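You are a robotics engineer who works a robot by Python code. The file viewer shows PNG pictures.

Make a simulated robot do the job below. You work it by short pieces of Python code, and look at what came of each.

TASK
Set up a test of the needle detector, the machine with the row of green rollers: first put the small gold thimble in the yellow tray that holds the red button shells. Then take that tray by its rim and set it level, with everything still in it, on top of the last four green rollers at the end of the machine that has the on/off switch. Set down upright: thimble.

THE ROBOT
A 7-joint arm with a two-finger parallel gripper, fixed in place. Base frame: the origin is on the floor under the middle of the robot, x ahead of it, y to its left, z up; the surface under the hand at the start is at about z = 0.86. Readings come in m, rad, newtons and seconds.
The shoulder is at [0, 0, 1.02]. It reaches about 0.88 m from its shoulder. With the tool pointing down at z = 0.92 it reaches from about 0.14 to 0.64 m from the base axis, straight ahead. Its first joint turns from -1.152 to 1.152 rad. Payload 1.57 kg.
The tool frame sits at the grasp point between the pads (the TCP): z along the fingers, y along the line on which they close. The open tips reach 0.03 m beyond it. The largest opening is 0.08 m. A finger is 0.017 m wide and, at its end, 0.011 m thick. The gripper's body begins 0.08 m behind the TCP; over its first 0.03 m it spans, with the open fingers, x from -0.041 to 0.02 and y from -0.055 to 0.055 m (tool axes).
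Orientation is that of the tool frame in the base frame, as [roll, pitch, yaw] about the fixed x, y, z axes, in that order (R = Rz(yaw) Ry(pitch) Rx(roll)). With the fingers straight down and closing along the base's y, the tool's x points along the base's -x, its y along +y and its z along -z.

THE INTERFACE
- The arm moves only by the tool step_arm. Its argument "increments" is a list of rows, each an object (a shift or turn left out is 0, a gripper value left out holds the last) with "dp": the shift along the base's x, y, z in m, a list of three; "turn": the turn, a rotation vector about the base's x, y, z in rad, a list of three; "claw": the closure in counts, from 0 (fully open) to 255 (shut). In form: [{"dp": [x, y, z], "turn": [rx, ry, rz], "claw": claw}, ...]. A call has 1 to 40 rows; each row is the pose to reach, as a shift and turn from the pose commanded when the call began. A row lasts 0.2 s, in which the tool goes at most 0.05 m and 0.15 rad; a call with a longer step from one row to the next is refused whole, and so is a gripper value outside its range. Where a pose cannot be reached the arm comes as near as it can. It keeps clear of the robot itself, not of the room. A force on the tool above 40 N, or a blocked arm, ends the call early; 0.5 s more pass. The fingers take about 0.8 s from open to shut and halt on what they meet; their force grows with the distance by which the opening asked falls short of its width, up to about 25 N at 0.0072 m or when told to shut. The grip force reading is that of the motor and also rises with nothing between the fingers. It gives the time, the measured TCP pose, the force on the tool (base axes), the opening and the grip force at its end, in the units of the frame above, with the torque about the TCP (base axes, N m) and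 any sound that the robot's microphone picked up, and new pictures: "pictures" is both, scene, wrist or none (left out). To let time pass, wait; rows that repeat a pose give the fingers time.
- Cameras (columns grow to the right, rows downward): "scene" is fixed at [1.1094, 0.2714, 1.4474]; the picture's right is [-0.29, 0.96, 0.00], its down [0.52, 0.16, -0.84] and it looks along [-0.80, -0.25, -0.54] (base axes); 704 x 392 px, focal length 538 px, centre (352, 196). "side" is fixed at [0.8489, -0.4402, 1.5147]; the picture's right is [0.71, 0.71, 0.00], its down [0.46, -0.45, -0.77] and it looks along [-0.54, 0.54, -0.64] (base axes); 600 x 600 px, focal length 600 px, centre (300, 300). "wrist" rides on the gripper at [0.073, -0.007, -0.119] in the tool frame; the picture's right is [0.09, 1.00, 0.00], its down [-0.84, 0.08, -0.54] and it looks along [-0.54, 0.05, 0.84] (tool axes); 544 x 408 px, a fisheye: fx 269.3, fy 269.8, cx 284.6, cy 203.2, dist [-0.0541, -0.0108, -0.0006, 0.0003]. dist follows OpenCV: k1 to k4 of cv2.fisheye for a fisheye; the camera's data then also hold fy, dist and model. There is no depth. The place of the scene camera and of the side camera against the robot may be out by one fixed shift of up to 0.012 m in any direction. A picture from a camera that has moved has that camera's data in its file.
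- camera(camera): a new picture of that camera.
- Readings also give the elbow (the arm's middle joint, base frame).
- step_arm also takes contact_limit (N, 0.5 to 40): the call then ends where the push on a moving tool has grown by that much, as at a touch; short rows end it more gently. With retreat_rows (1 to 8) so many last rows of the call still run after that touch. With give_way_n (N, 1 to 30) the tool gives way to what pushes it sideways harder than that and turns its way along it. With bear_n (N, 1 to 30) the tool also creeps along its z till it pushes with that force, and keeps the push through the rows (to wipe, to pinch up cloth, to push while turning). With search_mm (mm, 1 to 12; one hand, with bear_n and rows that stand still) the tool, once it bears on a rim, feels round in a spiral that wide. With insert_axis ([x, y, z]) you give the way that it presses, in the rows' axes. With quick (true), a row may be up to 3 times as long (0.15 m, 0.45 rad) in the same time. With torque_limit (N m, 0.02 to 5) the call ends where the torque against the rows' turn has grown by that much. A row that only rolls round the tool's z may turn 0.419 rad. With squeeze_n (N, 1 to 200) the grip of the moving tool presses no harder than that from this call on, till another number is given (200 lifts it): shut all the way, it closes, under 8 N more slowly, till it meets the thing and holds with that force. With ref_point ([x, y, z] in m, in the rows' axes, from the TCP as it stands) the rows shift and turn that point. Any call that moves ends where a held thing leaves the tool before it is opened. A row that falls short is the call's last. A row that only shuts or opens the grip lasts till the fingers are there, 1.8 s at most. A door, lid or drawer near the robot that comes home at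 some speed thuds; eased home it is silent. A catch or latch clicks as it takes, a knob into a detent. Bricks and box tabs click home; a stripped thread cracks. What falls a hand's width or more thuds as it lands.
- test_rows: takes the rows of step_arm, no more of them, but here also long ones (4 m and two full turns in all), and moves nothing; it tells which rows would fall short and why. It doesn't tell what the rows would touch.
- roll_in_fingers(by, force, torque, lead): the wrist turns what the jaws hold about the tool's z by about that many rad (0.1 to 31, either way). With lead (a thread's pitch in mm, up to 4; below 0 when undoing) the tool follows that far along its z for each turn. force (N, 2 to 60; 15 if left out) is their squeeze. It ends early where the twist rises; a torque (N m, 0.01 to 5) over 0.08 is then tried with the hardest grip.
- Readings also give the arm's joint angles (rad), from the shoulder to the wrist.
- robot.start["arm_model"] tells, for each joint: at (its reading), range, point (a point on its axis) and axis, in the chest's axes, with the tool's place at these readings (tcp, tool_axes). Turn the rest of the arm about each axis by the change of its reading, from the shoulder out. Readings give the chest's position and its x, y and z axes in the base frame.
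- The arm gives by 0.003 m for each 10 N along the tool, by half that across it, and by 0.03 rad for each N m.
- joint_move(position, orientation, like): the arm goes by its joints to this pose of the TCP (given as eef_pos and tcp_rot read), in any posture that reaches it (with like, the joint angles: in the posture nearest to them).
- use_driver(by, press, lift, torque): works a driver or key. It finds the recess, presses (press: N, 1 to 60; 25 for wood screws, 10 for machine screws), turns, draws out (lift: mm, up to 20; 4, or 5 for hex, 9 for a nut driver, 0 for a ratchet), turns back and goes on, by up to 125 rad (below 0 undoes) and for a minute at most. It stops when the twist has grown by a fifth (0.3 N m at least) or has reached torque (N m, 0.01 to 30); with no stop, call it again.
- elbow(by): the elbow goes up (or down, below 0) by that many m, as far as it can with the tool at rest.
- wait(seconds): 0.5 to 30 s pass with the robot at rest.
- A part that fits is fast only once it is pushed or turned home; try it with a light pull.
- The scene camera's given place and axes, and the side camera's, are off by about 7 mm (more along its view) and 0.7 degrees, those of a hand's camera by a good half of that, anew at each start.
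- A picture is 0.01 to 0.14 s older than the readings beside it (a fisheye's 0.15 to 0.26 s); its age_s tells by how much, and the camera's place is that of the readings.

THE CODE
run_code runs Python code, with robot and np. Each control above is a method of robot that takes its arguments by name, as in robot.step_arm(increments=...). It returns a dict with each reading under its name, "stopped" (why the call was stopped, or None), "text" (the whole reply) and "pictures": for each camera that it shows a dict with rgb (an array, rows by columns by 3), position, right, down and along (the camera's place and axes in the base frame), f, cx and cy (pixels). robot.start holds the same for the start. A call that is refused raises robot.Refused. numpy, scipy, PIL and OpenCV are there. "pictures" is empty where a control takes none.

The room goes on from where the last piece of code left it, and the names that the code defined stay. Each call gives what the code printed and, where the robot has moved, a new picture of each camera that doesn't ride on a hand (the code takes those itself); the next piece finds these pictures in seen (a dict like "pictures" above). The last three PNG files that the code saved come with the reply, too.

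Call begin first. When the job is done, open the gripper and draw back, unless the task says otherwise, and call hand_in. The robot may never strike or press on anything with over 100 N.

Request:
begin()

```text
The code runs in /workdir/runs/start0.
t: 0.0
eef_pos: [0.4825, -0.0525, 1.1276]
tcp_rot: [3.141, -0.001, -3.141]
force: [0.1, -0.6, -0.1]
ft_torque: [-0.03, -0.03, -0.01]
grip_width: 0.0801
grip_force: 0.1
joint angles: [0.108, 0.522, -0.105, 1.216, 0.0, 1.508, -0.108]
elbow: [0.1931, -0.0187, 1.339]
chest position: [-0.0004, 0.0001, 1.0194]
chest axes: [[1.0, 0.0, 0.0], [0.0, 1.0, 0.0], [0.0, 0.0, 1.0]]
at 0 s; pictures: scene, side
```

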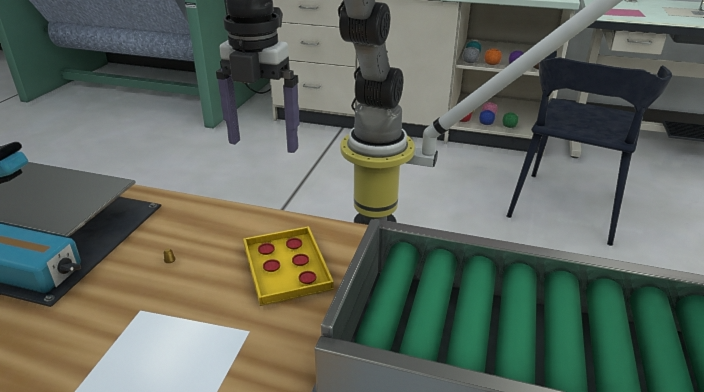

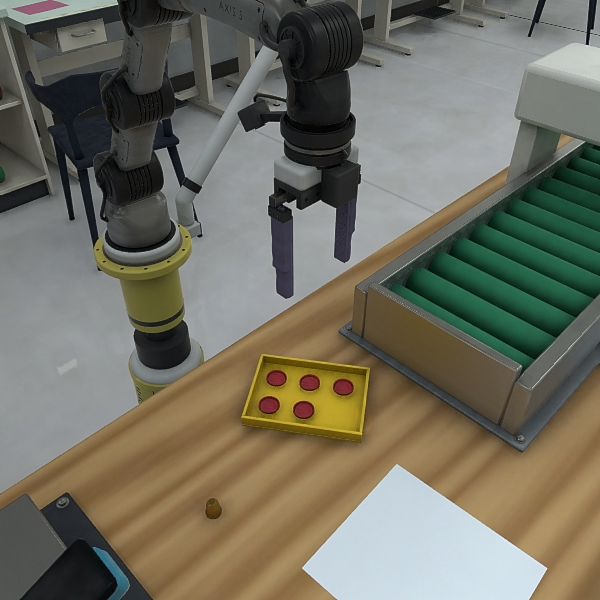

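```python
from PIL import Image
import cv2
print(robot.start.keys())
print(robot.start['arm_model'])
r=robot.camera(camera='wrist')
print(r['text'])
p=r['pictures']['wrist']
print({k:v for k,v in p.items() if k!='rgb'})
Image.fromarray(p['rgb']).resize((1088,816),Image.LANCZOS).save('w.png')
for c in ['scene','side']:
    q=robot.start['pictures'][c]
    print({k:v for k,v in q.items() if k!='rgb'})
    Image.fromarray(q['rgb']).resize((q['rgb'].shape[1]*2,q['rgb'].shape[0]*2),Image.LANCZOS).save(c+'.png')
```

```text
dict_keys(['stopped', 'text', 't', 'eef_pos', 'tcp_rot', 'force', 'ft_torque', 'grip_width', 'grip_force', 'joint angles', 'elbow', 'chest position', 'chest axes', 'pictures', 'arm_model'])
{'at': [0.10873, 0.52133, -0.1042, 1.21632, 0.0, 1.50831, -0.10891], 'range': [[-1.11701, 1.11701], [-1.46608, 2.05949], [-0.45379, 1.65806], [0.03491, 2.56563], [-2.86234, 2.86234], [-2.00713, 2.00713], [-3.00197, 3.00197]], 'point': [[0.0, 0.0, -0.118], [0.0, 0.0, 0.0], [0.0915, -0.01, 0.1603], [0.1919, -0.021, 0.3176], [0.2859, -0.0312, 0.3404], [0.4819, -0.0526, 0.3281], [0.4819, -0.0526, 0.2621]], 'axis': [[0.0, 0.0, -1.0], [0.1085, 0.9941, 0.0], [0.1085, 0.9941, 0.0], [0.1085, 0.9941, 0.0], [0.9921, -0.1083, -0.0625], [0.1085, 0.9941, 0.0], [0.0, -0.0001, -1.0]], 'slides': [False, False, False, False, False, False, False], 'tcp': [0.4818, -0.0526, 0.1071], 'tool_axes': [[-1.0, -0.0001, 0.0], [-0.0001, 1.0, -0.0001], [0.0, -0.0001, -1.0]]}
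taken
{'position': array([ 0.4084, -0.0588,  1.2455]), 'right': array([-9.200e-02,  9.957e-01, -2.000e-04]), 'down': array([0.837 , 0.0775, 0.5417]), 'along': array([ 0.5395,  0.0496, -0.8406]), 'f': 269.3, 'cx': 284.6, 'cy': 203.2, 'fy': 269.8, 'dist': array([-0.0541, -0.0108, -0.0006,  0.0003]), 'model': 'fisheye', 'age_s': 0.168}
{'position': array([1.1094, 0.2714, 1.4474]), 'right': array([-0.2934,  0.956 ,  0.    ]), 'down': array([ 0.516 ,  0.1583, -0.8418]), 'along': array([-0.8048, -0.247 , -0.5397]), 'f': 538.5, 'cx': 352.0, 'cy': 196.0, 'age_s': 0.035}
{'position': array([ 0.8489, -0.4402,  1.5147]), 'right': array([0.7051, 0.7091, 0.    ]), 'down': array([ 0.4563, -0.4537, -0.7655]), 'along': array([-0.5428,  0.5397, -0.6434]), 'f': 600.3, 'cx': 300.0, 'cy': 300.0, 'age_s': 0.025}
at 0 s; pictures: w.png, scene.png, side.png
```

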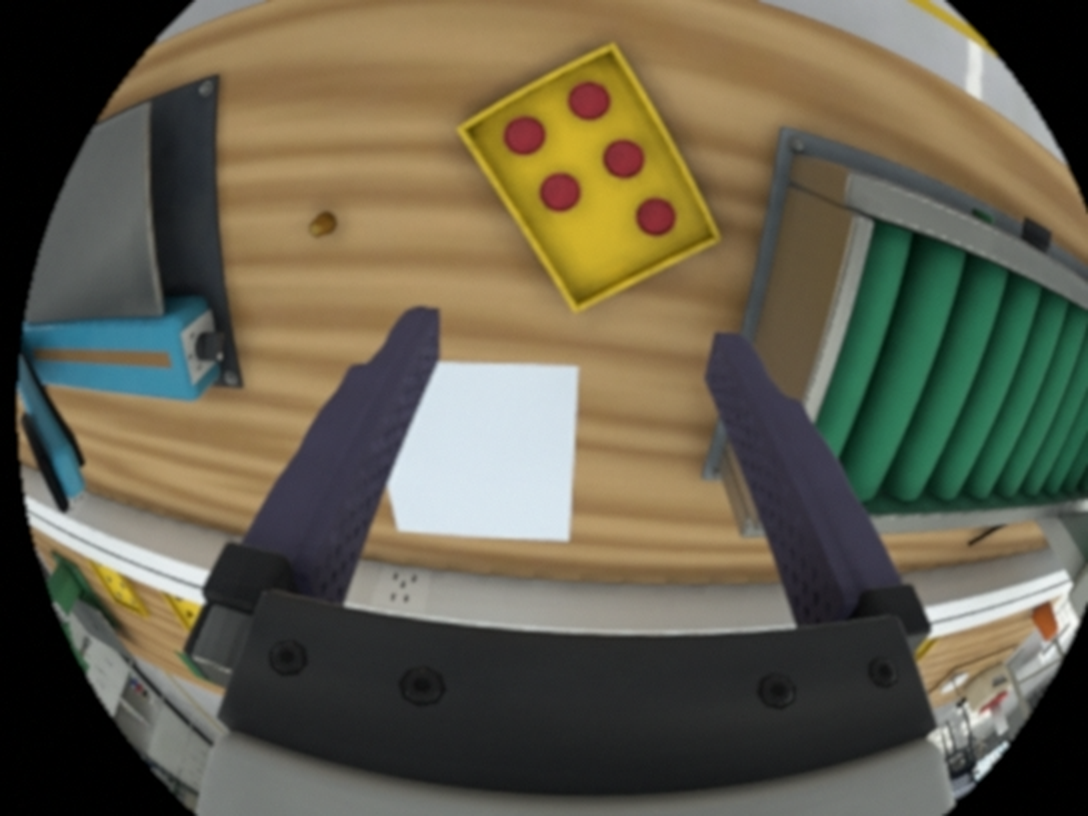

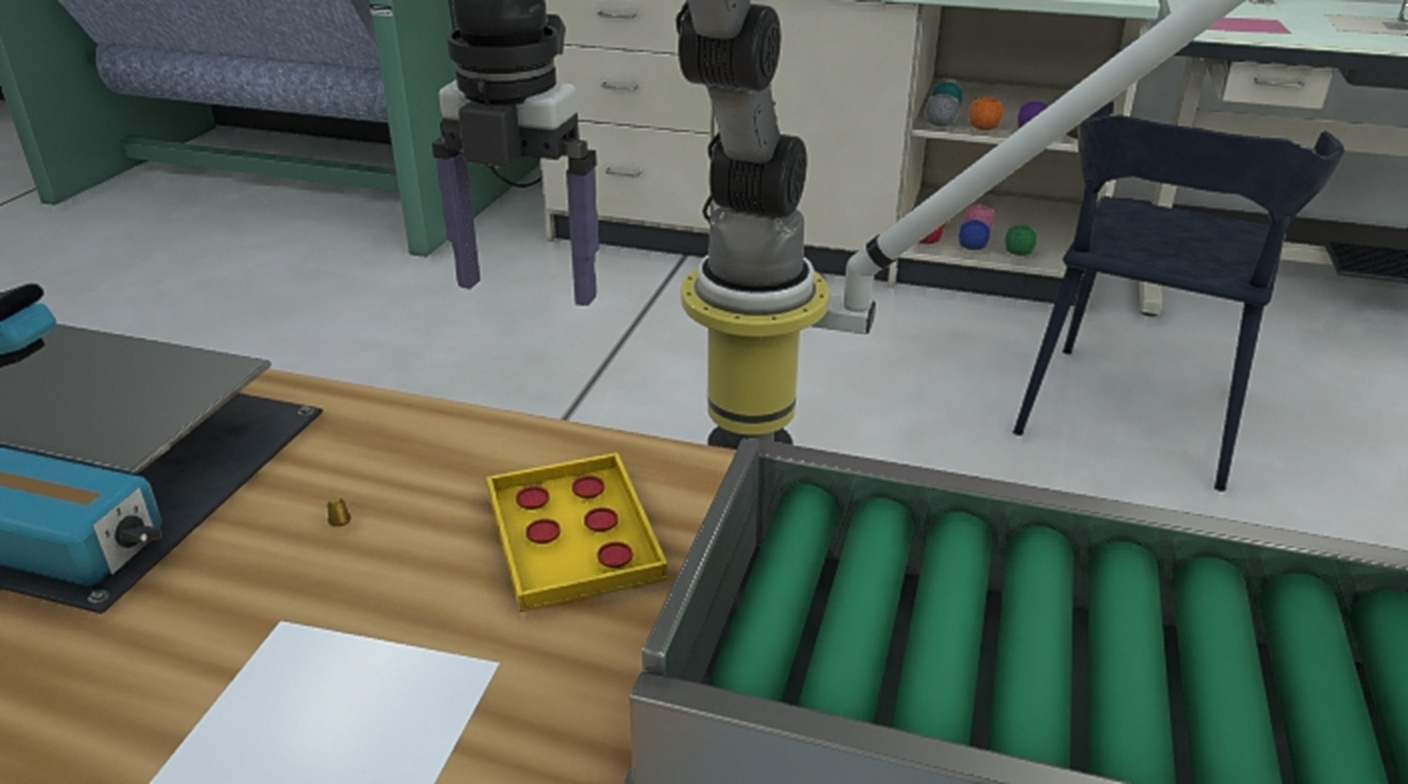

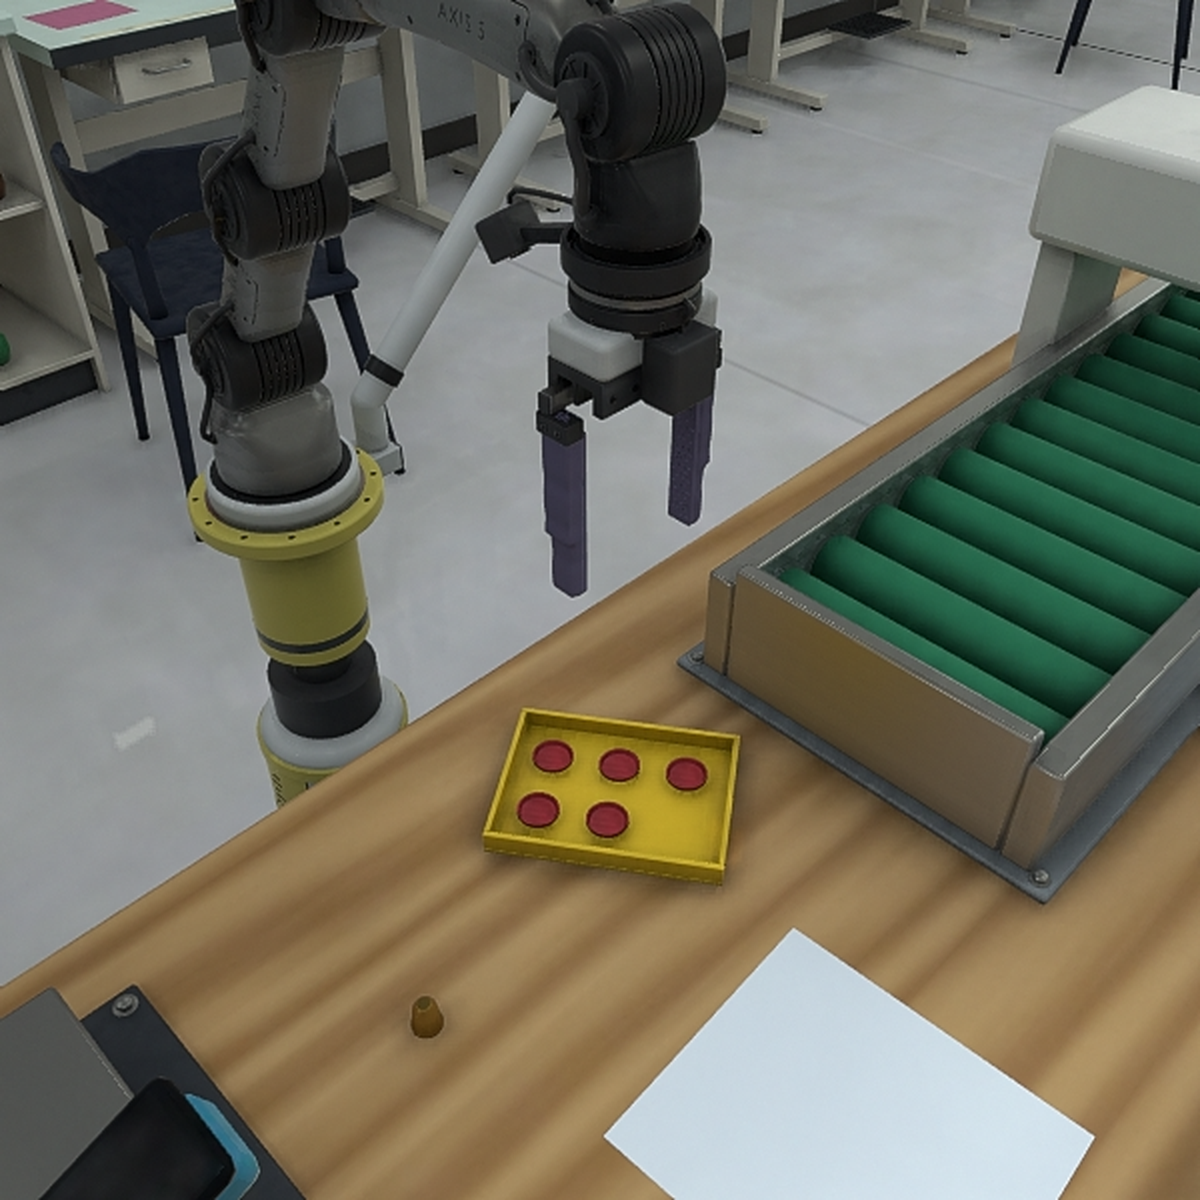

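```python
from scipy.spatial.transform import Rotation as Rot
def ray(p,u,v):
    if p.get('model')=='fisheye':
        K=np.array([[p['f'],0,p['cx']],[0,p['fy'],p['cy']],[0,0,1]])
        xd=(u-p['cx'])/p['f']; yd=(v-p['cy'])/p['fy']
        td=np.hypot(xd,yd); th=td; k=p['dist']
        for _ in range(20):
            f=th*(1+k[0]*th**2+k[1]*th**4+k[2]*th**6+k[3]*th**8)-td
            df=1+3*k[0]*th**2+5*k[1]*th**4+7*k[2]*th**6+9*k[3]*th**8
            th-=f/df
        s=np.sin(th)/max(td,1e-9)
        d=p['right']*xd*s+p['down']*yd*s+p['along']*np.cos(th)
    else:
        d=p['right']*(u-p['cx'])/p['f']+p['down']*(v-p['cy'])/p['f']+p['along']
    return np.array(p['position'],float),d/np.linalg.norm(d)
def proj(p,X):
    X=np.array(X,float)-p['position']
    x,y,z=X@p['right'],X@p['down'],X@p['along']
    if p.get('model')=='fisheye':
        r=np.hypot(x,y); th=np.arctan2(r,z); k=p['dist']
        td=th*(1+k[0]*th**2+k[1]*th**4+k[2]*th**6+k[3]*th**8)
        return np.array([p['cx']+p['f']*td*x/r,p['cy']+p['fy']*td*y/r])
    return np.array([p['cx']+p['f']*x/z,p['cy']+p['f']*y/z])
def onz(p,u,v,z):
    o,d=ray(p,u,v); return o+d*(z-o[2])/d[2]
def tri(obs):
    A=np.zeros((3,3));b=np.zeros(3)
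    for p,u,v in obs:
        o,d=ray(p,u,v);M=np.eye(3)-np.outer(d,d);A+=M;b+=M@o
    X=np.linalg.solve(A,b)
    return X.round(4),[ (proj(p,X)-[u,v]).round(1).tolist() for p,u,v in obs]
SC0=robot.start['pictures']['scene'];SI0=robot.start['pictures']['side'];W0=p
def h(a): return (a-0.5)/2
def T3(sc=None,si=None,w=None):
    o=[]
    if sc:o.append((SC0,h(sc[0]),h(sc[1])))
    if si:o.append((SI0,h(si[0]),h(si[1])))
    if w:o.append((W0,h(w[0]),h(w[1])))
    return tri(o)
print('thimble',T3((338,512),(427,1017),(322,224)))
print('trayA',T3((487,478),(485,836),(459,130)))
print('trayB',T3((618,455),(524,709),(614,43)))
print('trayC',T3((666,565),(741,735),(720,239)))
print('trayD',T3((520,596),(725,869),(577,311)))
print('paper1',T3((281,622),(605,1136)))
print('paper2',T3((498,663),(794,928),(579,367)))
print('bolt',T3((307,411),(125,1003),(206,89)))
print('bolt mach',T3(None,(697,657),(798,146)))
print('mach corner',T3((741,442),(711,573),(848,176)))
print('mach corner2',T3((632,695),(1058,778)))
def crop(p,u,v,w,hh,s,name):
    im=Image.fromarray(p['rgb']).crop((u,v,u+w,v+hh)).resize((w*s,hh*s),Image.BICUBIC); im.save(name); return im
crop(SI0,190,480,50,50,14,'a.png');crop(SC0,145,230,50,50,14,'b.png');crop(W0,380,50,164,120,6,'c.png')
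```

```text
thimble (array([ 0.5041, -0.2426,  0.8623]), [[1.5, -2.5], [0.1, 4.1], [0.9, 0.4]])
trayA (array([ 0.4322, -0.1338,  0.8714]), [[2.5, -2.6], [0.7, 4.0], [-0.7, 0.7]])
trayB (array([ 0.3613, -0.0354,  0.8702]), [[3.1, -3.3], [0.3, 4.0], [-1.4, 1.2]])
trayC (array([0.4948, 0.0567, 0.8739]), [[3.6, -3.5], [0.4, 4.0], [-1.4, 1.1]])
trayD (array([ 0.5633, -0.0402,  0.8729]), [[2.6, -2.4], [0.8, 3.2], [-0.7, 0.5]])
paper1 (array([ 0.6272, -0.2142,  0.8547]), [[1.8, -2.1], [1.3, 3.6]])
paper2 (array([ 0.6182, -0.0335,  0.8577]), [[2.6, -2.4], [1.6, 3.0], [-1.0, 0.1]])
bolt (array([ 0.3699, -0.3654,  0.8602]), [[1.4, -3.3], [0.8, 5.5], [0.9, -0.1]])
bolt mach (array([0.4091, 0.1062, 0.8712]), [[0.7, -0.4], [-0.7, -0.6]])
mach corner (array([0.4221, 0.0998, 0.9577]), [[5.3, -5.7], [0.6, 4.6], [-4.3, 1.5]])
mach corner2 (array([0.7004, 0.1035, 0.9575]), [[1.9, -3.0], [1.4, 3.1]])
at 0 s; pictures: a.png, b.png, c.png
```

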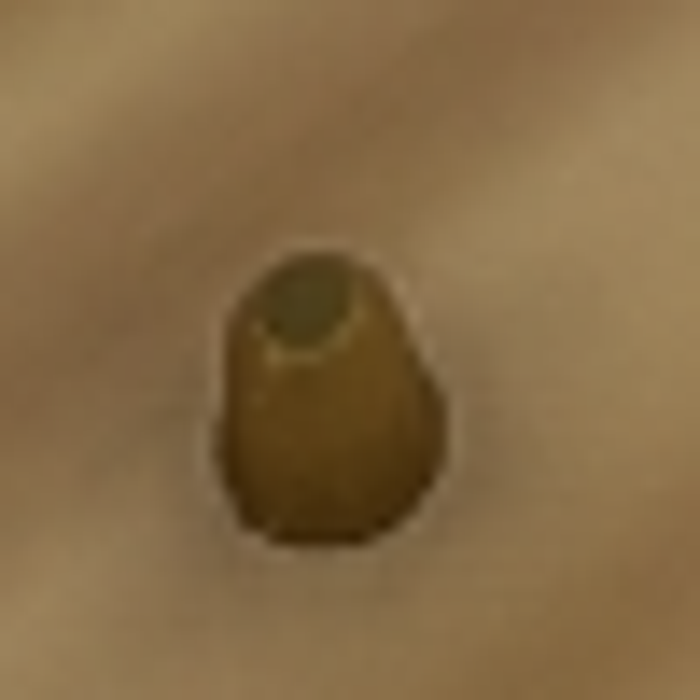

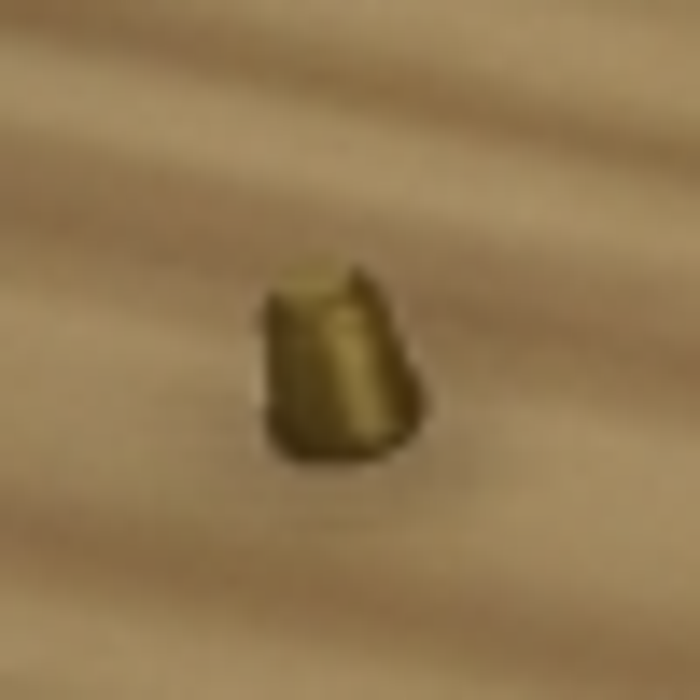

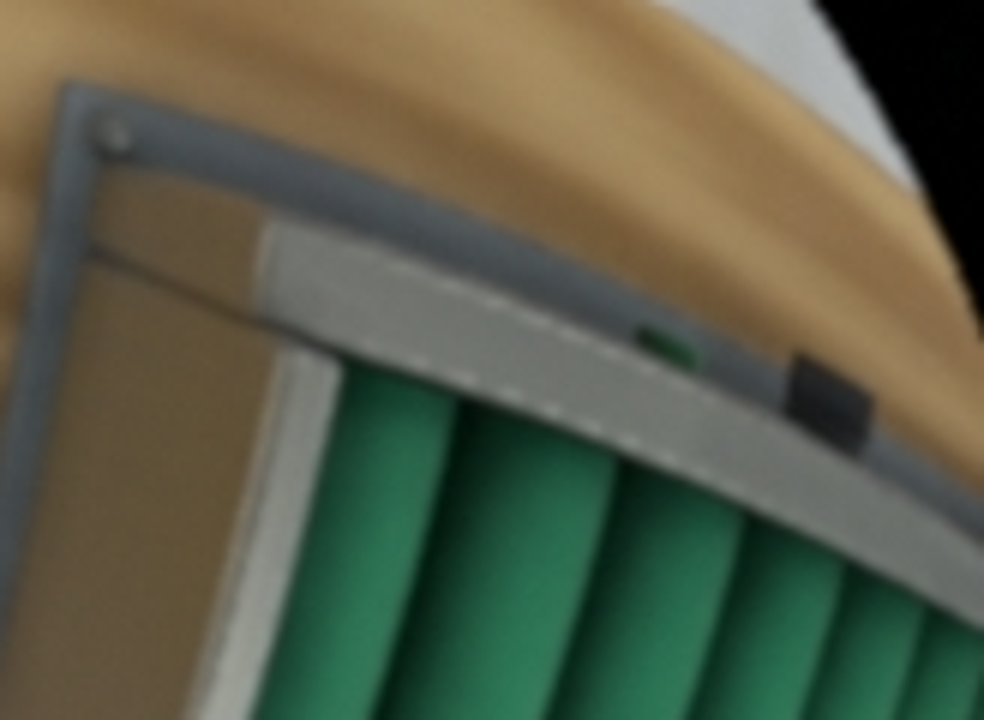

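```python
last=robot.start
def Rm(r): return Rot.from_euler('xyz',r['tcp_rot'])
RD=Rot.from_matrix(np.diag([-1.,1,-1]))
def Rdown(yaw=0,tilt=None):
    R=Rot.from_rotvec([0,0,yaw])*RD
    if tilt is not None: R=Rot.from_rotvec(tilt)*R
    return R
def show(r):
    print({k:(np.round(r[k],4).tolist() if k!='stopped' else r[k]) for k in ['t','eef_pos','tcp_rot','force','ft_torque','grip_width','grip_force','joint angles','stopped']})
    ex=[l for l in r['text'].split('\n') if l.split(':')[0] not in ('t','eef_pos','tcp_rot','force','ft_torque','grip_width','grip_force','joint angles','elbow','chest position','chest axes')]
    if ex: print('  ',ex)
def rows_to(pos,R=None,step=0.025,rstep=0.08,claw=None,ease=True,nmin=1):
    dp=np.array(pos,float)-np.array(last['eef_pos'])
    rv=np.zeros(3) if R is None else (R*Rm(last).inv()).as_rotvec()
    n=max(nmin,int(np.ceil(max(np.linalg.norm(dp)/step,np.linalg.norm(rv)/rstep)*(1.5 if ease else 1))))
    n=min(n,40)
    rows=[]
    for i in range(1,n+1):
        s=i/n
        if ease: s=3*s*s-2*s**3
        row={'dp':(dp*s).tolist(),'turn':(rv*s).tolist()}
        if claw is not None: row['claw']=claw
        rows.append(row)
    return rows
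def go(pos,R=None,step=0.025,rstep=0.08,claw=None,ease=True,nmin=1,quiet=False,**kw):
    global last
    rows=rows_to(pos,R,step,rstep,claw,ease,nmin)
    last=robot.step_arm(increments=rows,**kw)
    if not quiet: show(last)
    return last
def wpic(name='w.png',s=2):
    p=robot.camera(camera='wrist')['pictures']['wrist']
    if name: Image.fromarray(p['rgb']).resize((544*s,408*s),Image.BICUBIC).save(name)
    return p
print(robot.test_rows(increments=rows_to([0.33,0.2,1.15],Rdown(0)))['text'])
go([0.33,0.2,1.15],Rdown(0))
robot.wait(seconds=0.5)
W1=wpic()
```

```text
every row is in reach
{'t': 4.0, 'eef_pos': [0.33, 0.1994, 1.1492], 'tcp_rot': [3.141, -0.001, -3.141], 'force': [1.0, 0.1, 0.0], 'ft_torque': [0.01, -0.01, 0.0], 'grip_width': 0.0801, 'grip_force': 0.1, 'joint angles': [-0.548, 0.199, -0.044, 1.545, 0.0, 1.442, 0.548], 'stopped': None}
   ["joints allow a turn about the tool's z of: [2.443, -3.491]"]
at 5 s; pictures: scene, side, w.png
```

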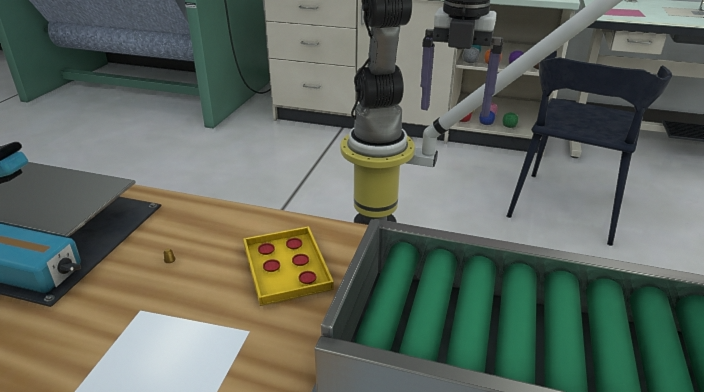

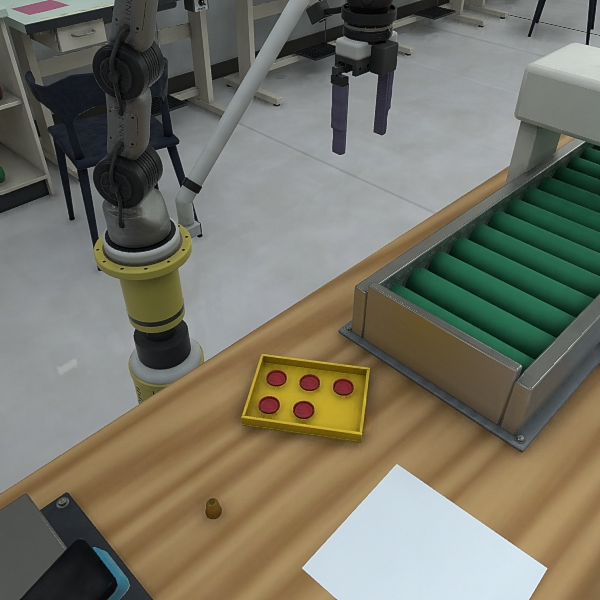

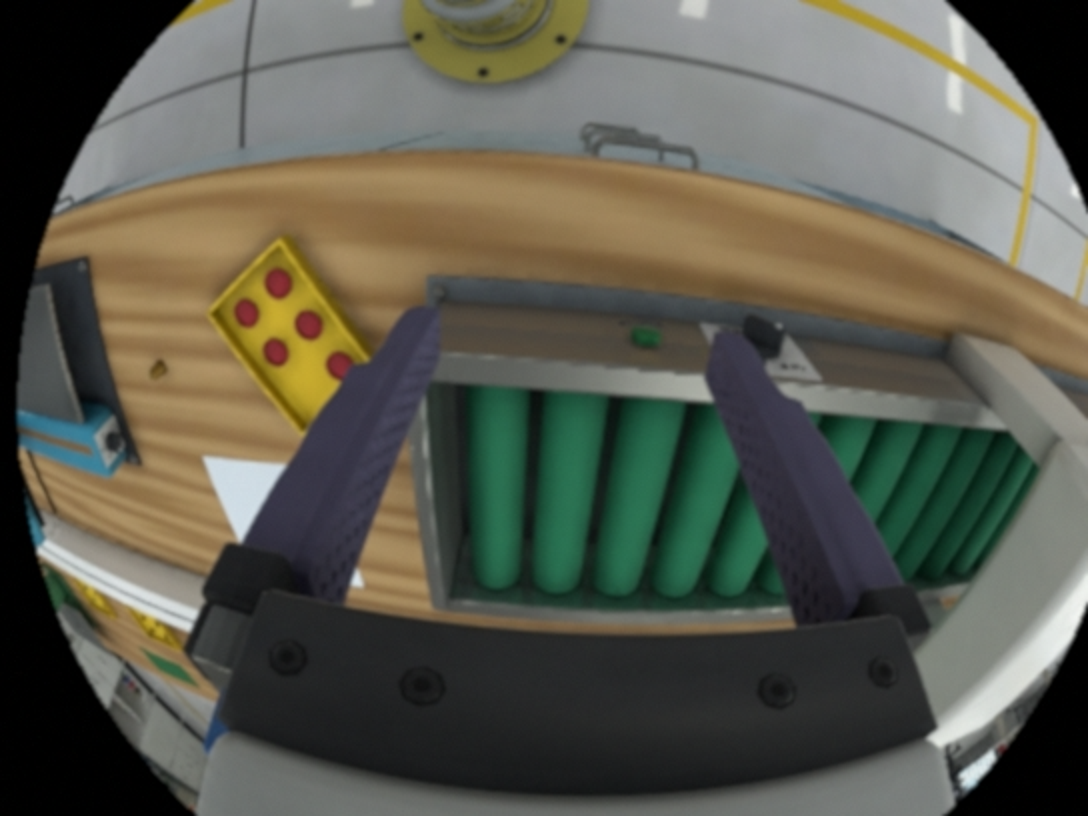

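```python
print(robot.test_rows(increments=rows_to([0.31,0.27,1.03],Rdown(0)))['text'])
go([0.31,0.27,1.03],Rdown(0))
robot.wait(seconds=0.5)
W2=wpic()
crop(W2,200,130,240,160,5,'c.png')
```

```text
every row is in reach
{'t': 6.8, 'eef_pos': [0.3101, 0.2696, 1.0312], 'tcp_rot': [3.141, -0.001, -3.141], 'force': [-0.3, 0.9, 0.0], 'ft_torque': [0.03, 0.01, 0.0], 'grip_width': 0.0801, 'grip_force': 0.1, 'joint angles': [-0.717, 0.26, 0.105, 1.689, 0.0, 1.089, 0.717], 'stopped': None}
   ["joints allow a turn about the tool's z of: [2.269, -3.665]"]
at 7 s; pictures: scene, side, w.png, c.png
```

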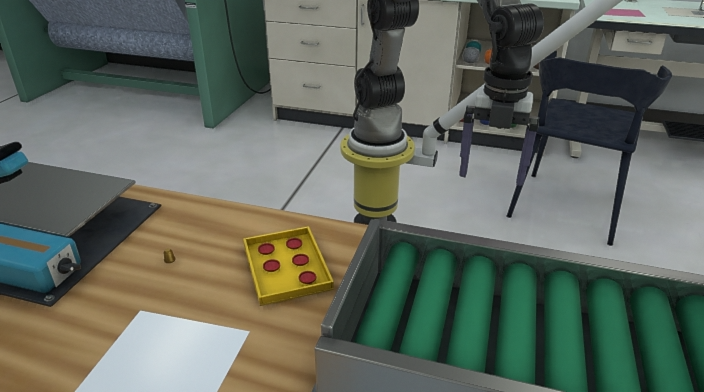

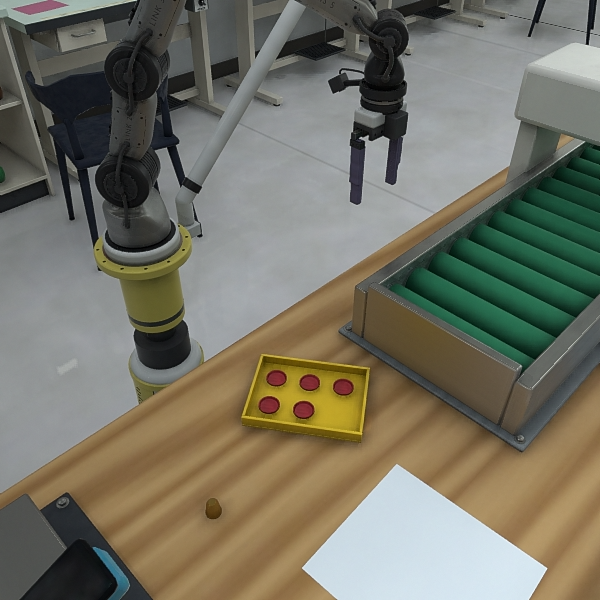

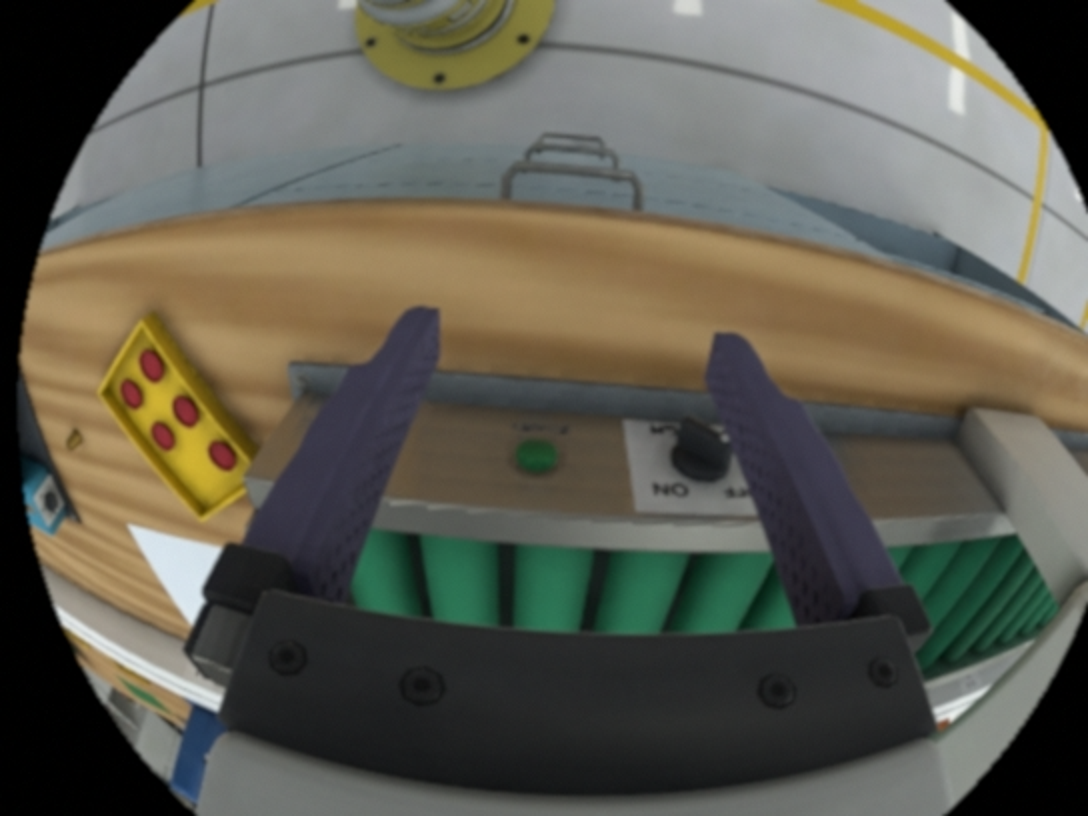

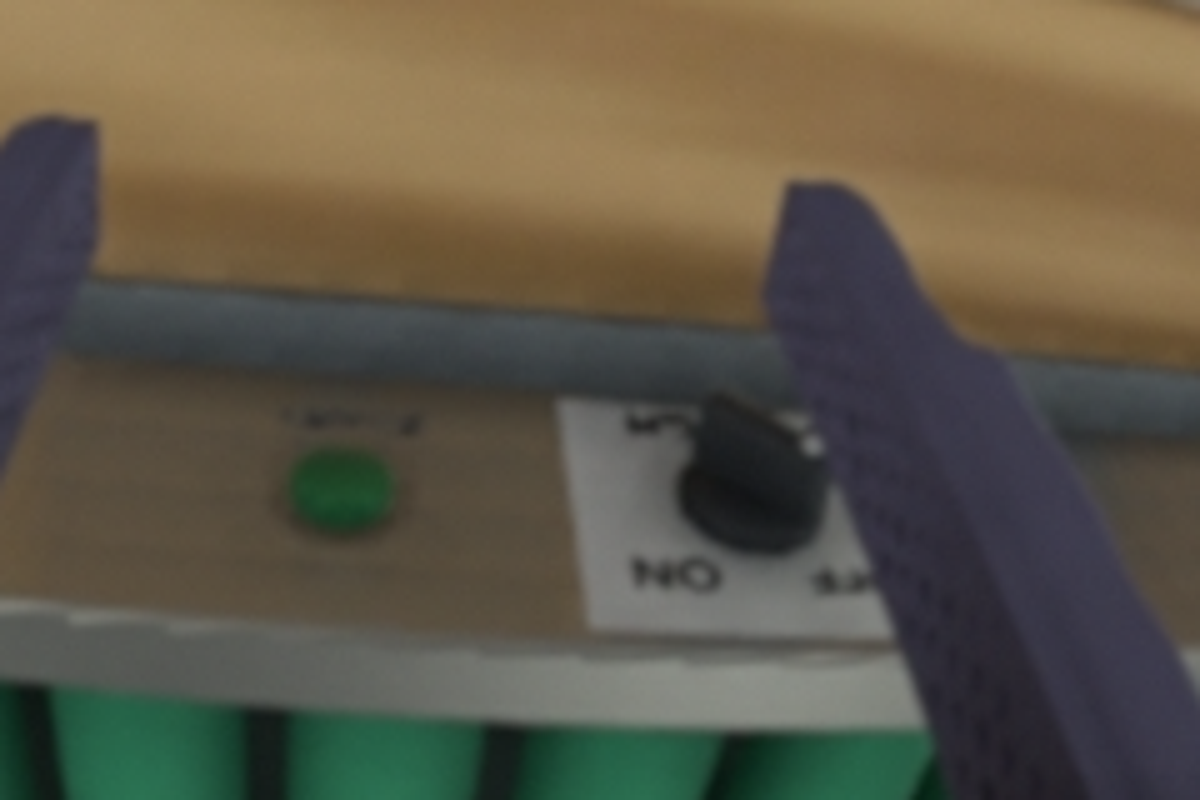

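```python
go([0.33,0.22,1.13],Rdown(0),quiet=True)
go([0.54,0.2,1.13],Rdown(0))
robot.wait(seconds=0.5)
W3=wpic('w3.png')
print(robot.test_rows(increments=rows_to([0.62,0.16,1.07],Rdown(0)))['text'])
go([0.60,0.12,1.07],Rdown(0))
robot.wait(seconds=0.5)
W4=wpic('w4.png')
```

```text
{'t': 12.1, 'eef_pos': [0.5399, 0.2009, 1.1282], 'tcp_rot': [3.141, 0.001, -3.141], 'force': [-0.1, -0.2, 0.5], 'ft_torque': [0.03, 0.01, -0.03], 'grip_width': 0.0801, 'grip_force': 0.0, 'joint angles': [-0.354, 1.033, -0.187, 0.347, 0.0, 1.948, 0.356], 'stopped': None}
   ["joints allow a turn about the tool's z of: [2.618, -3.316]"]
would fall short: row 2, 3, 4, 5, 6, 7 (row 2: joint 6 at its end (1 is at the shoulder); short by 0.008 m and 0.0 rad; no clear posture reaches the last pose from here; it does with the tool turned by [0.367, -0.367, 0.0] rad about the base axes)
{'t': 14.1, 'eef_pos': [0.5865, 0.1349, 1.0808], 'tcp_rot': [-3.137, 0.005, -3.141], 'force': [-0.3, 0.3, -0.6], 'ft_torque': [0.0, -0.01, 0.03], 'grip_width': 0.0801, 'grip_force': 0.1, 'joint angles': [-0.23, 1.131, -0.157, 0.257, -0.007, 1.906, 0.227], 'stopped': None}
   ['out of reach, approached as far as the arm can: row 6 (row 6: the arm is stretched; short by 0.017 m and 0.0 rad)', "joints allow a turn about the tool's z of: [2.793, -3.142]"]
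at 15 s; pictures: scene, side, w3.png, w4.png
```

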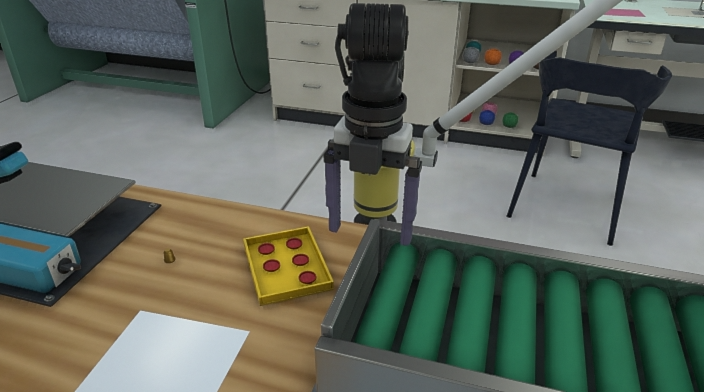

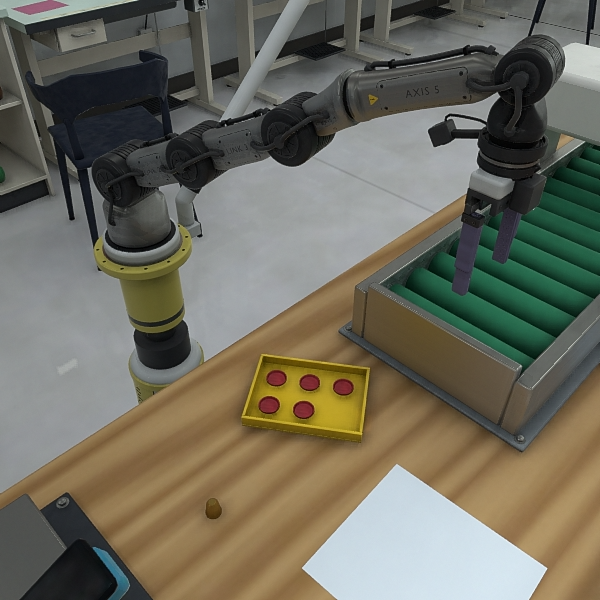

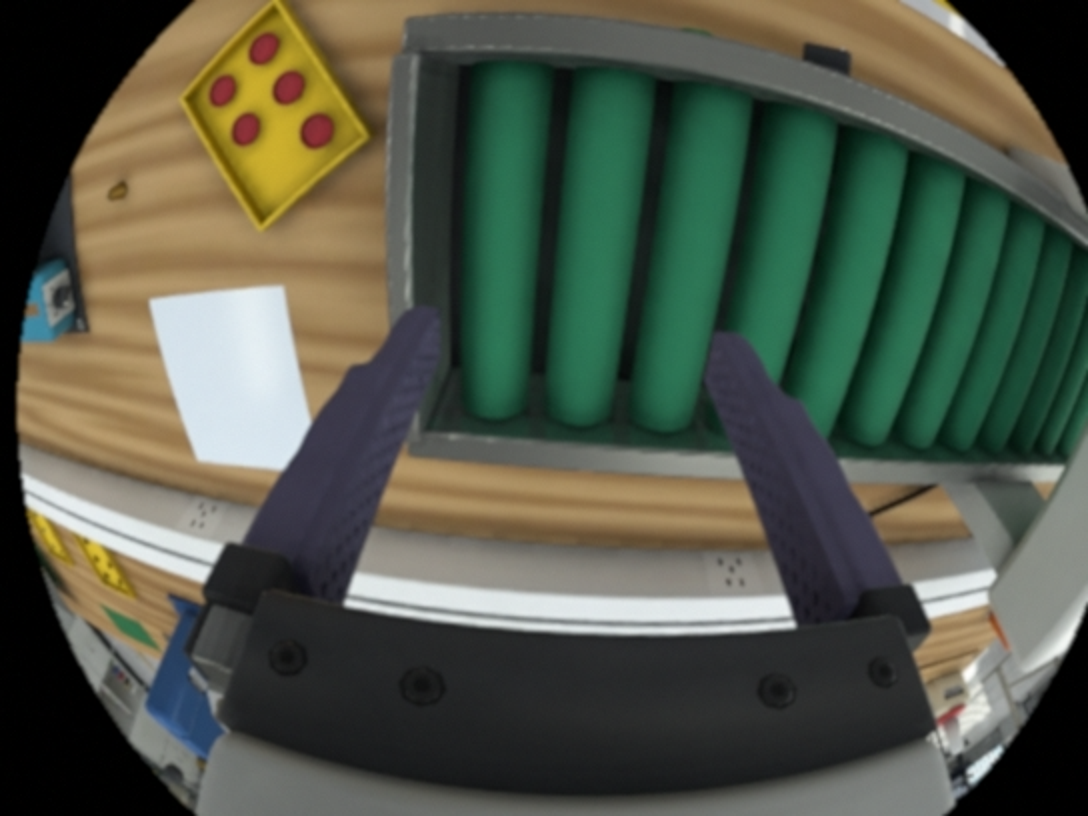

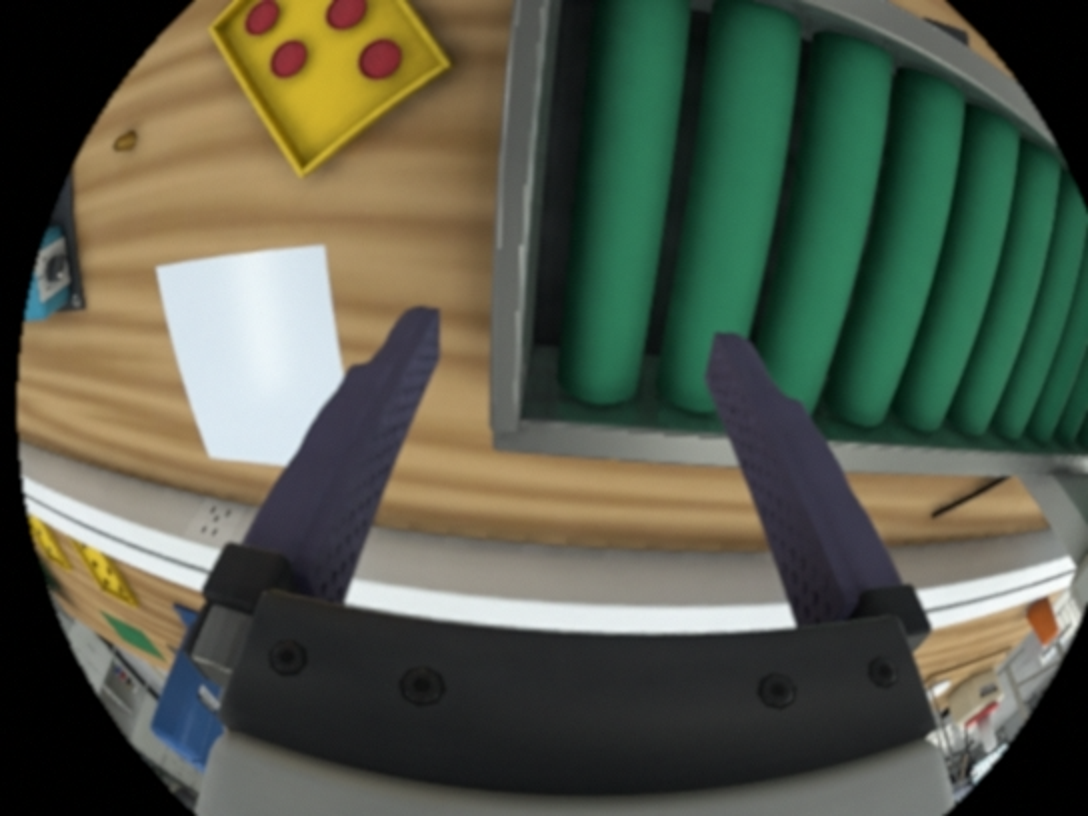

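```python
go([0.50,0.03,1.07],Rdown(0))
go([0.46,-0.04,0.99],Rdown(0))
robot.wait(seconds=0.5)
W5=wpic('w5.png')
go([0.48,-0.16,0.99],Rdown(0.6))
robot.wait(seconds=0.5)
W6=wpic('w6.png')
go([0.504,-0.243,0.96],Rdown(0))
robot.wait(seconds=0.5)
W7=wpic('w7.png')
```

```text
{'t': 16.7, 'eef_pos': [0.4995, 0.0303, 1.0714], 'tcp_rot': [3.138, 0.004, 3.141], 'force': [-0.6, -0.4, -0.4], 'ft_torque': [-0.01, -0.01, -0.03], 'grip_width': 0.0801, 'grip_force': 0.2, 'joint angles': [-0.058, 0.456, 0.147, 1.173, 0.003, 1.365, 0.058], 'stopped': None}
   ["joints allow a turn about the tool's z of: [2.793, -2.967]"]
{'t': 18.5, 'eef_pos': [0.4604, -0.0408, 0.9887], 'tcp_rot': [3.138, -0.005, -3.141], 'force': [-0.1, -0.4, -0.5], 'ft_torque': [0.0, 0.01, -0.01], 'grip_width': 0.0801, 'grip_force': 0.1, 'joint angles': [0.089, 0.293, 0.396, 1.37, 0.003, 1.087, -0.089], 'stopped': None}
   ["joints allow a turn about the tool's z of: [2.967, -2.793]"]
{'t': 21.7, 'eef_pos': [0.4801, -0.1602, 0.9905], 'tcp_rot': [3.14, 0.002, -2.547], 'force': [-0.3, -0.2, 0.2], 'ft_torque': [0.0, -0.01, 0.02], 'grip_width': 0.0801, 'grip_force': 0.1, 'joint angles': [0.323, 0.44, 0.332, 1.203, 0.002, 1.168, -0.918], 'stopped': None}
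   ["joints allow a turn about the tool's z of: [3.84, -2.094]"]
{'t': 24.9, 'eef_pos': [0.5038, -0.2416, 0.9601], 'tcp_rot': [-3.136, -0.003, 3.14], 'force': [0.4, 0.6, -0.3], 'ft_torque': [0.01, 0.03, 0.03], 'grip_width': 0.0801, 'grip_force': 0.1, 'joint angles': [0.445, 0.654, 0.272, 0.998, -0.007, 1.216, -0.442], 'stopped': None}
   ["joints allow a turn about the tool's z of: [3.316, -2.443]"]
at 25 s; pictures: scene, side, w5.png, w6.png, w7.png
```

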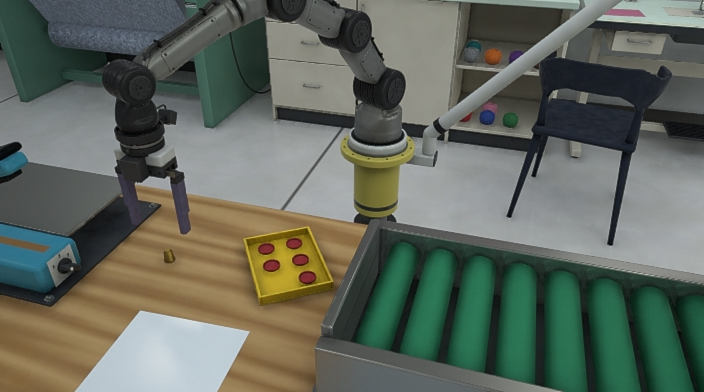

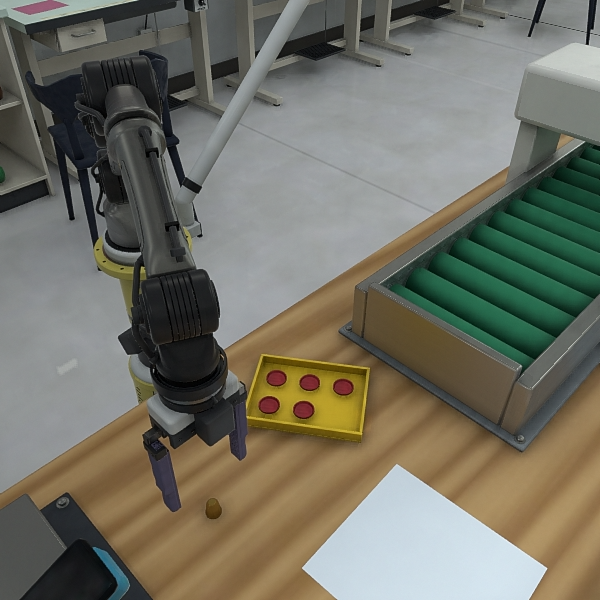

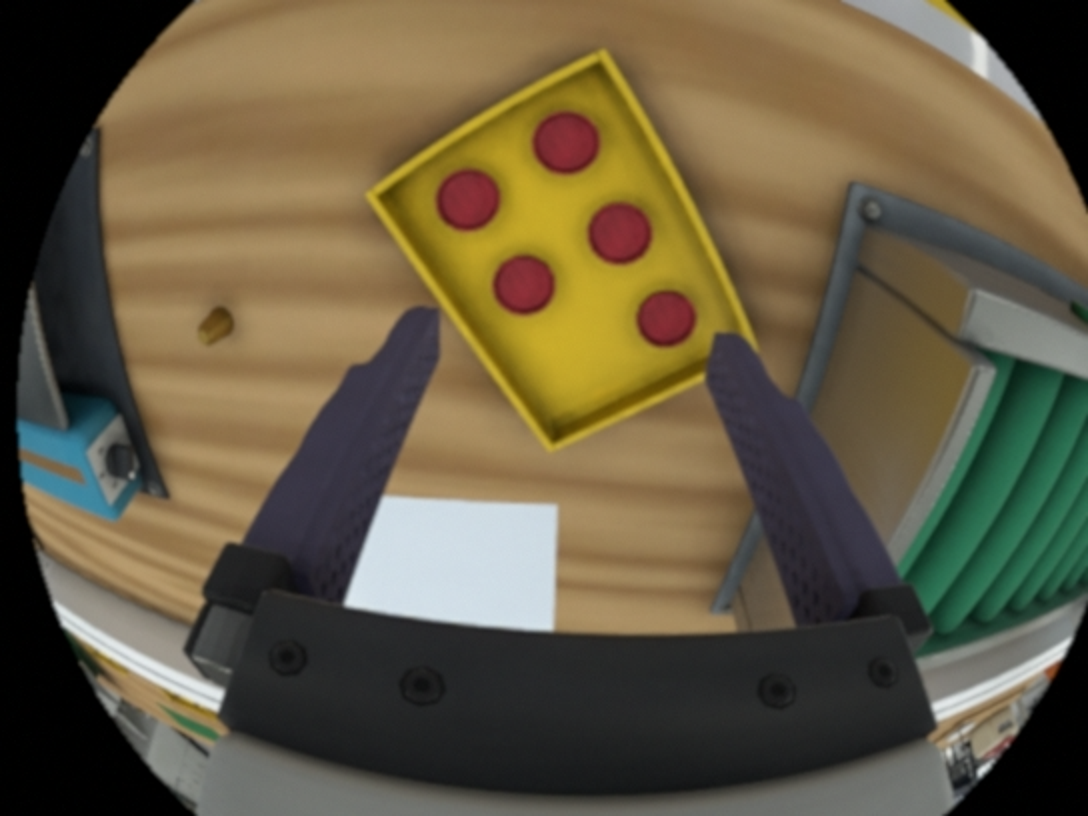

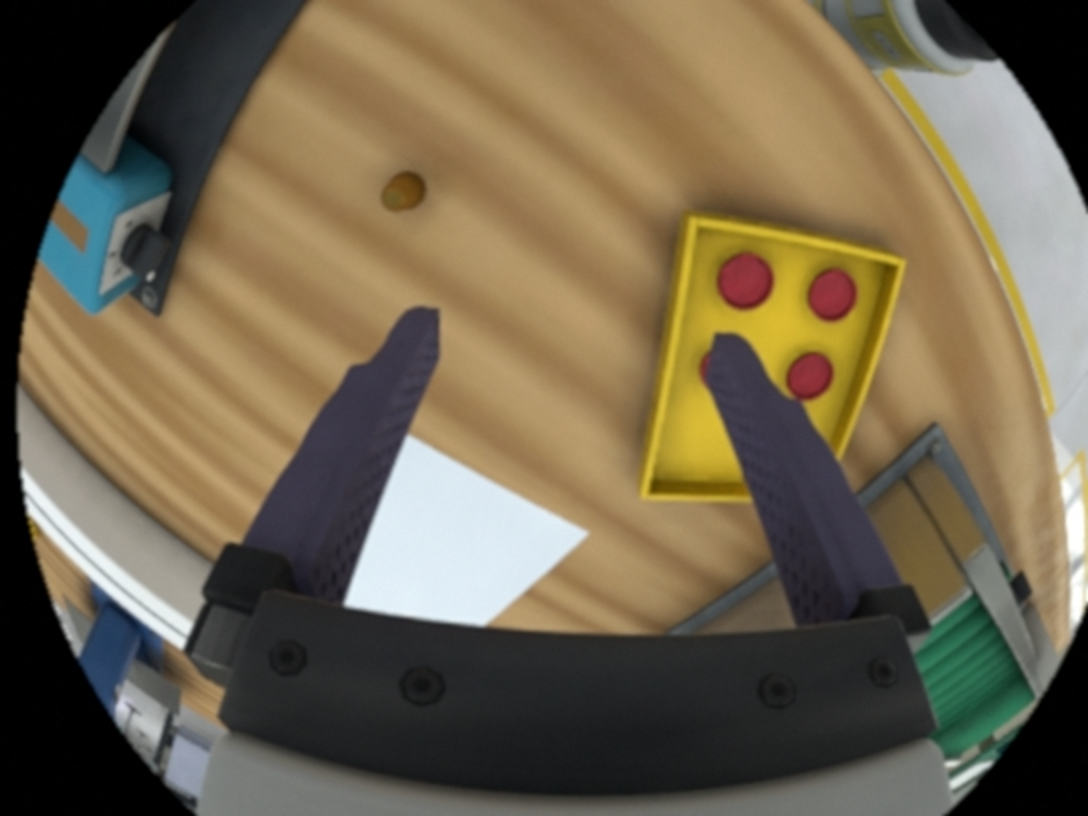

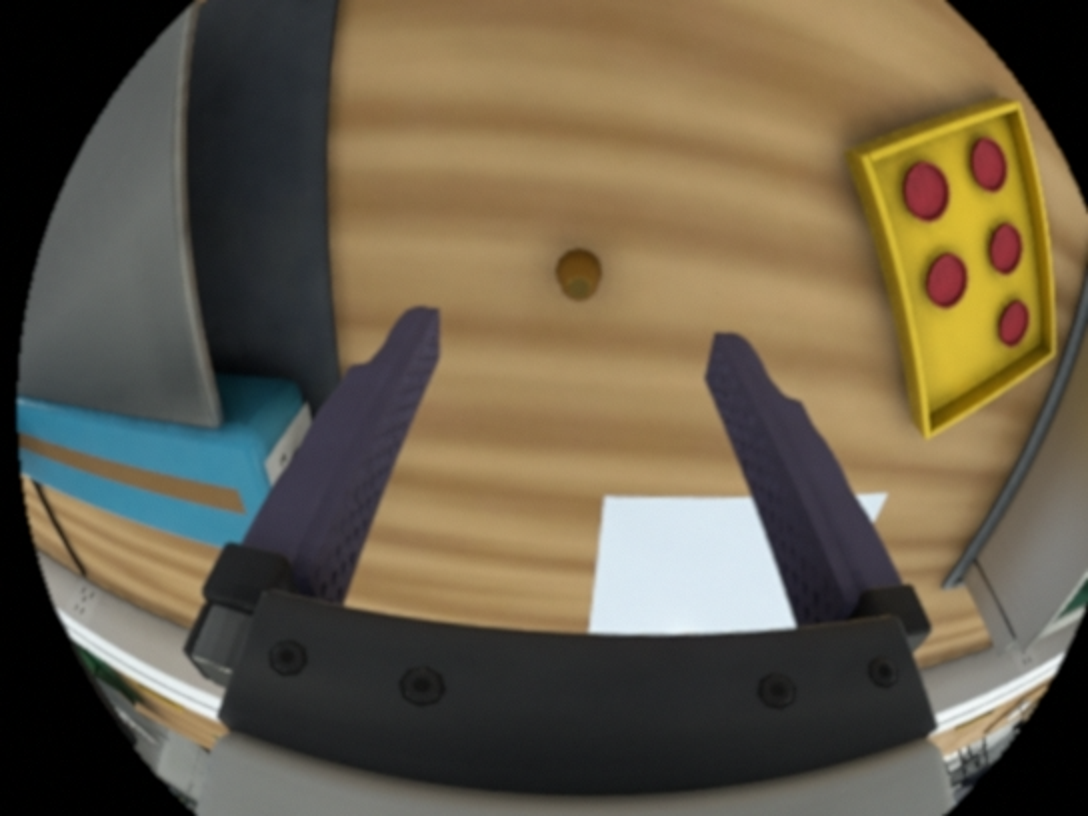

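```python
go([0.50,-0.17,1.0],Rdown(-1.0))
robot.wait(seconds=0.5)
W8=wpic('w8.png')
go([0.48,-0.12,1.03],Rdown(1.6))
robot.wait(seconds=0.5)
W9=wpic('w9.png')
```

```text
{'t': 29.6, 'eef_pos': [0.501, -0.1708, 0.9998], 'tcp_rot': [-3.137, 0.006, 2.142], 'force': [0.3, 0.6, -0.8], 'ft_torque': [-0.01, -0.02, 0.0], 'grip_width': 0.0801, 'grip_force': 0.1, 'joint angles': [0.326, 0.517, 0.286, 1.101, -0.005, 1.236, 0.674], 'stopped': None}
   ["joints allow a turn about the tool's z of: [2.269, -3.665]"]
{'t': 38.3, 'eef_pos': [0.48, -0.1196, 1.0302], 'tcp_rot': [3.139, -0.005, -1.542], 'force': [-0.4, 0.3, -0.7], 'ft_torque': [-0.01, 0.0, 0.03], 'grip_width': 0.0801, 'grip_force': 0.0, 'joint angles': [0.243, 0.387, 0.3, 1.204, -0.007, 1.248, -1.84], 'stopped': None}
   ["joints allow a turn about the tool's z of: [4.712, -1.047]"]
at 39 s; pictures: scene, side, w8.png, w9.png
```

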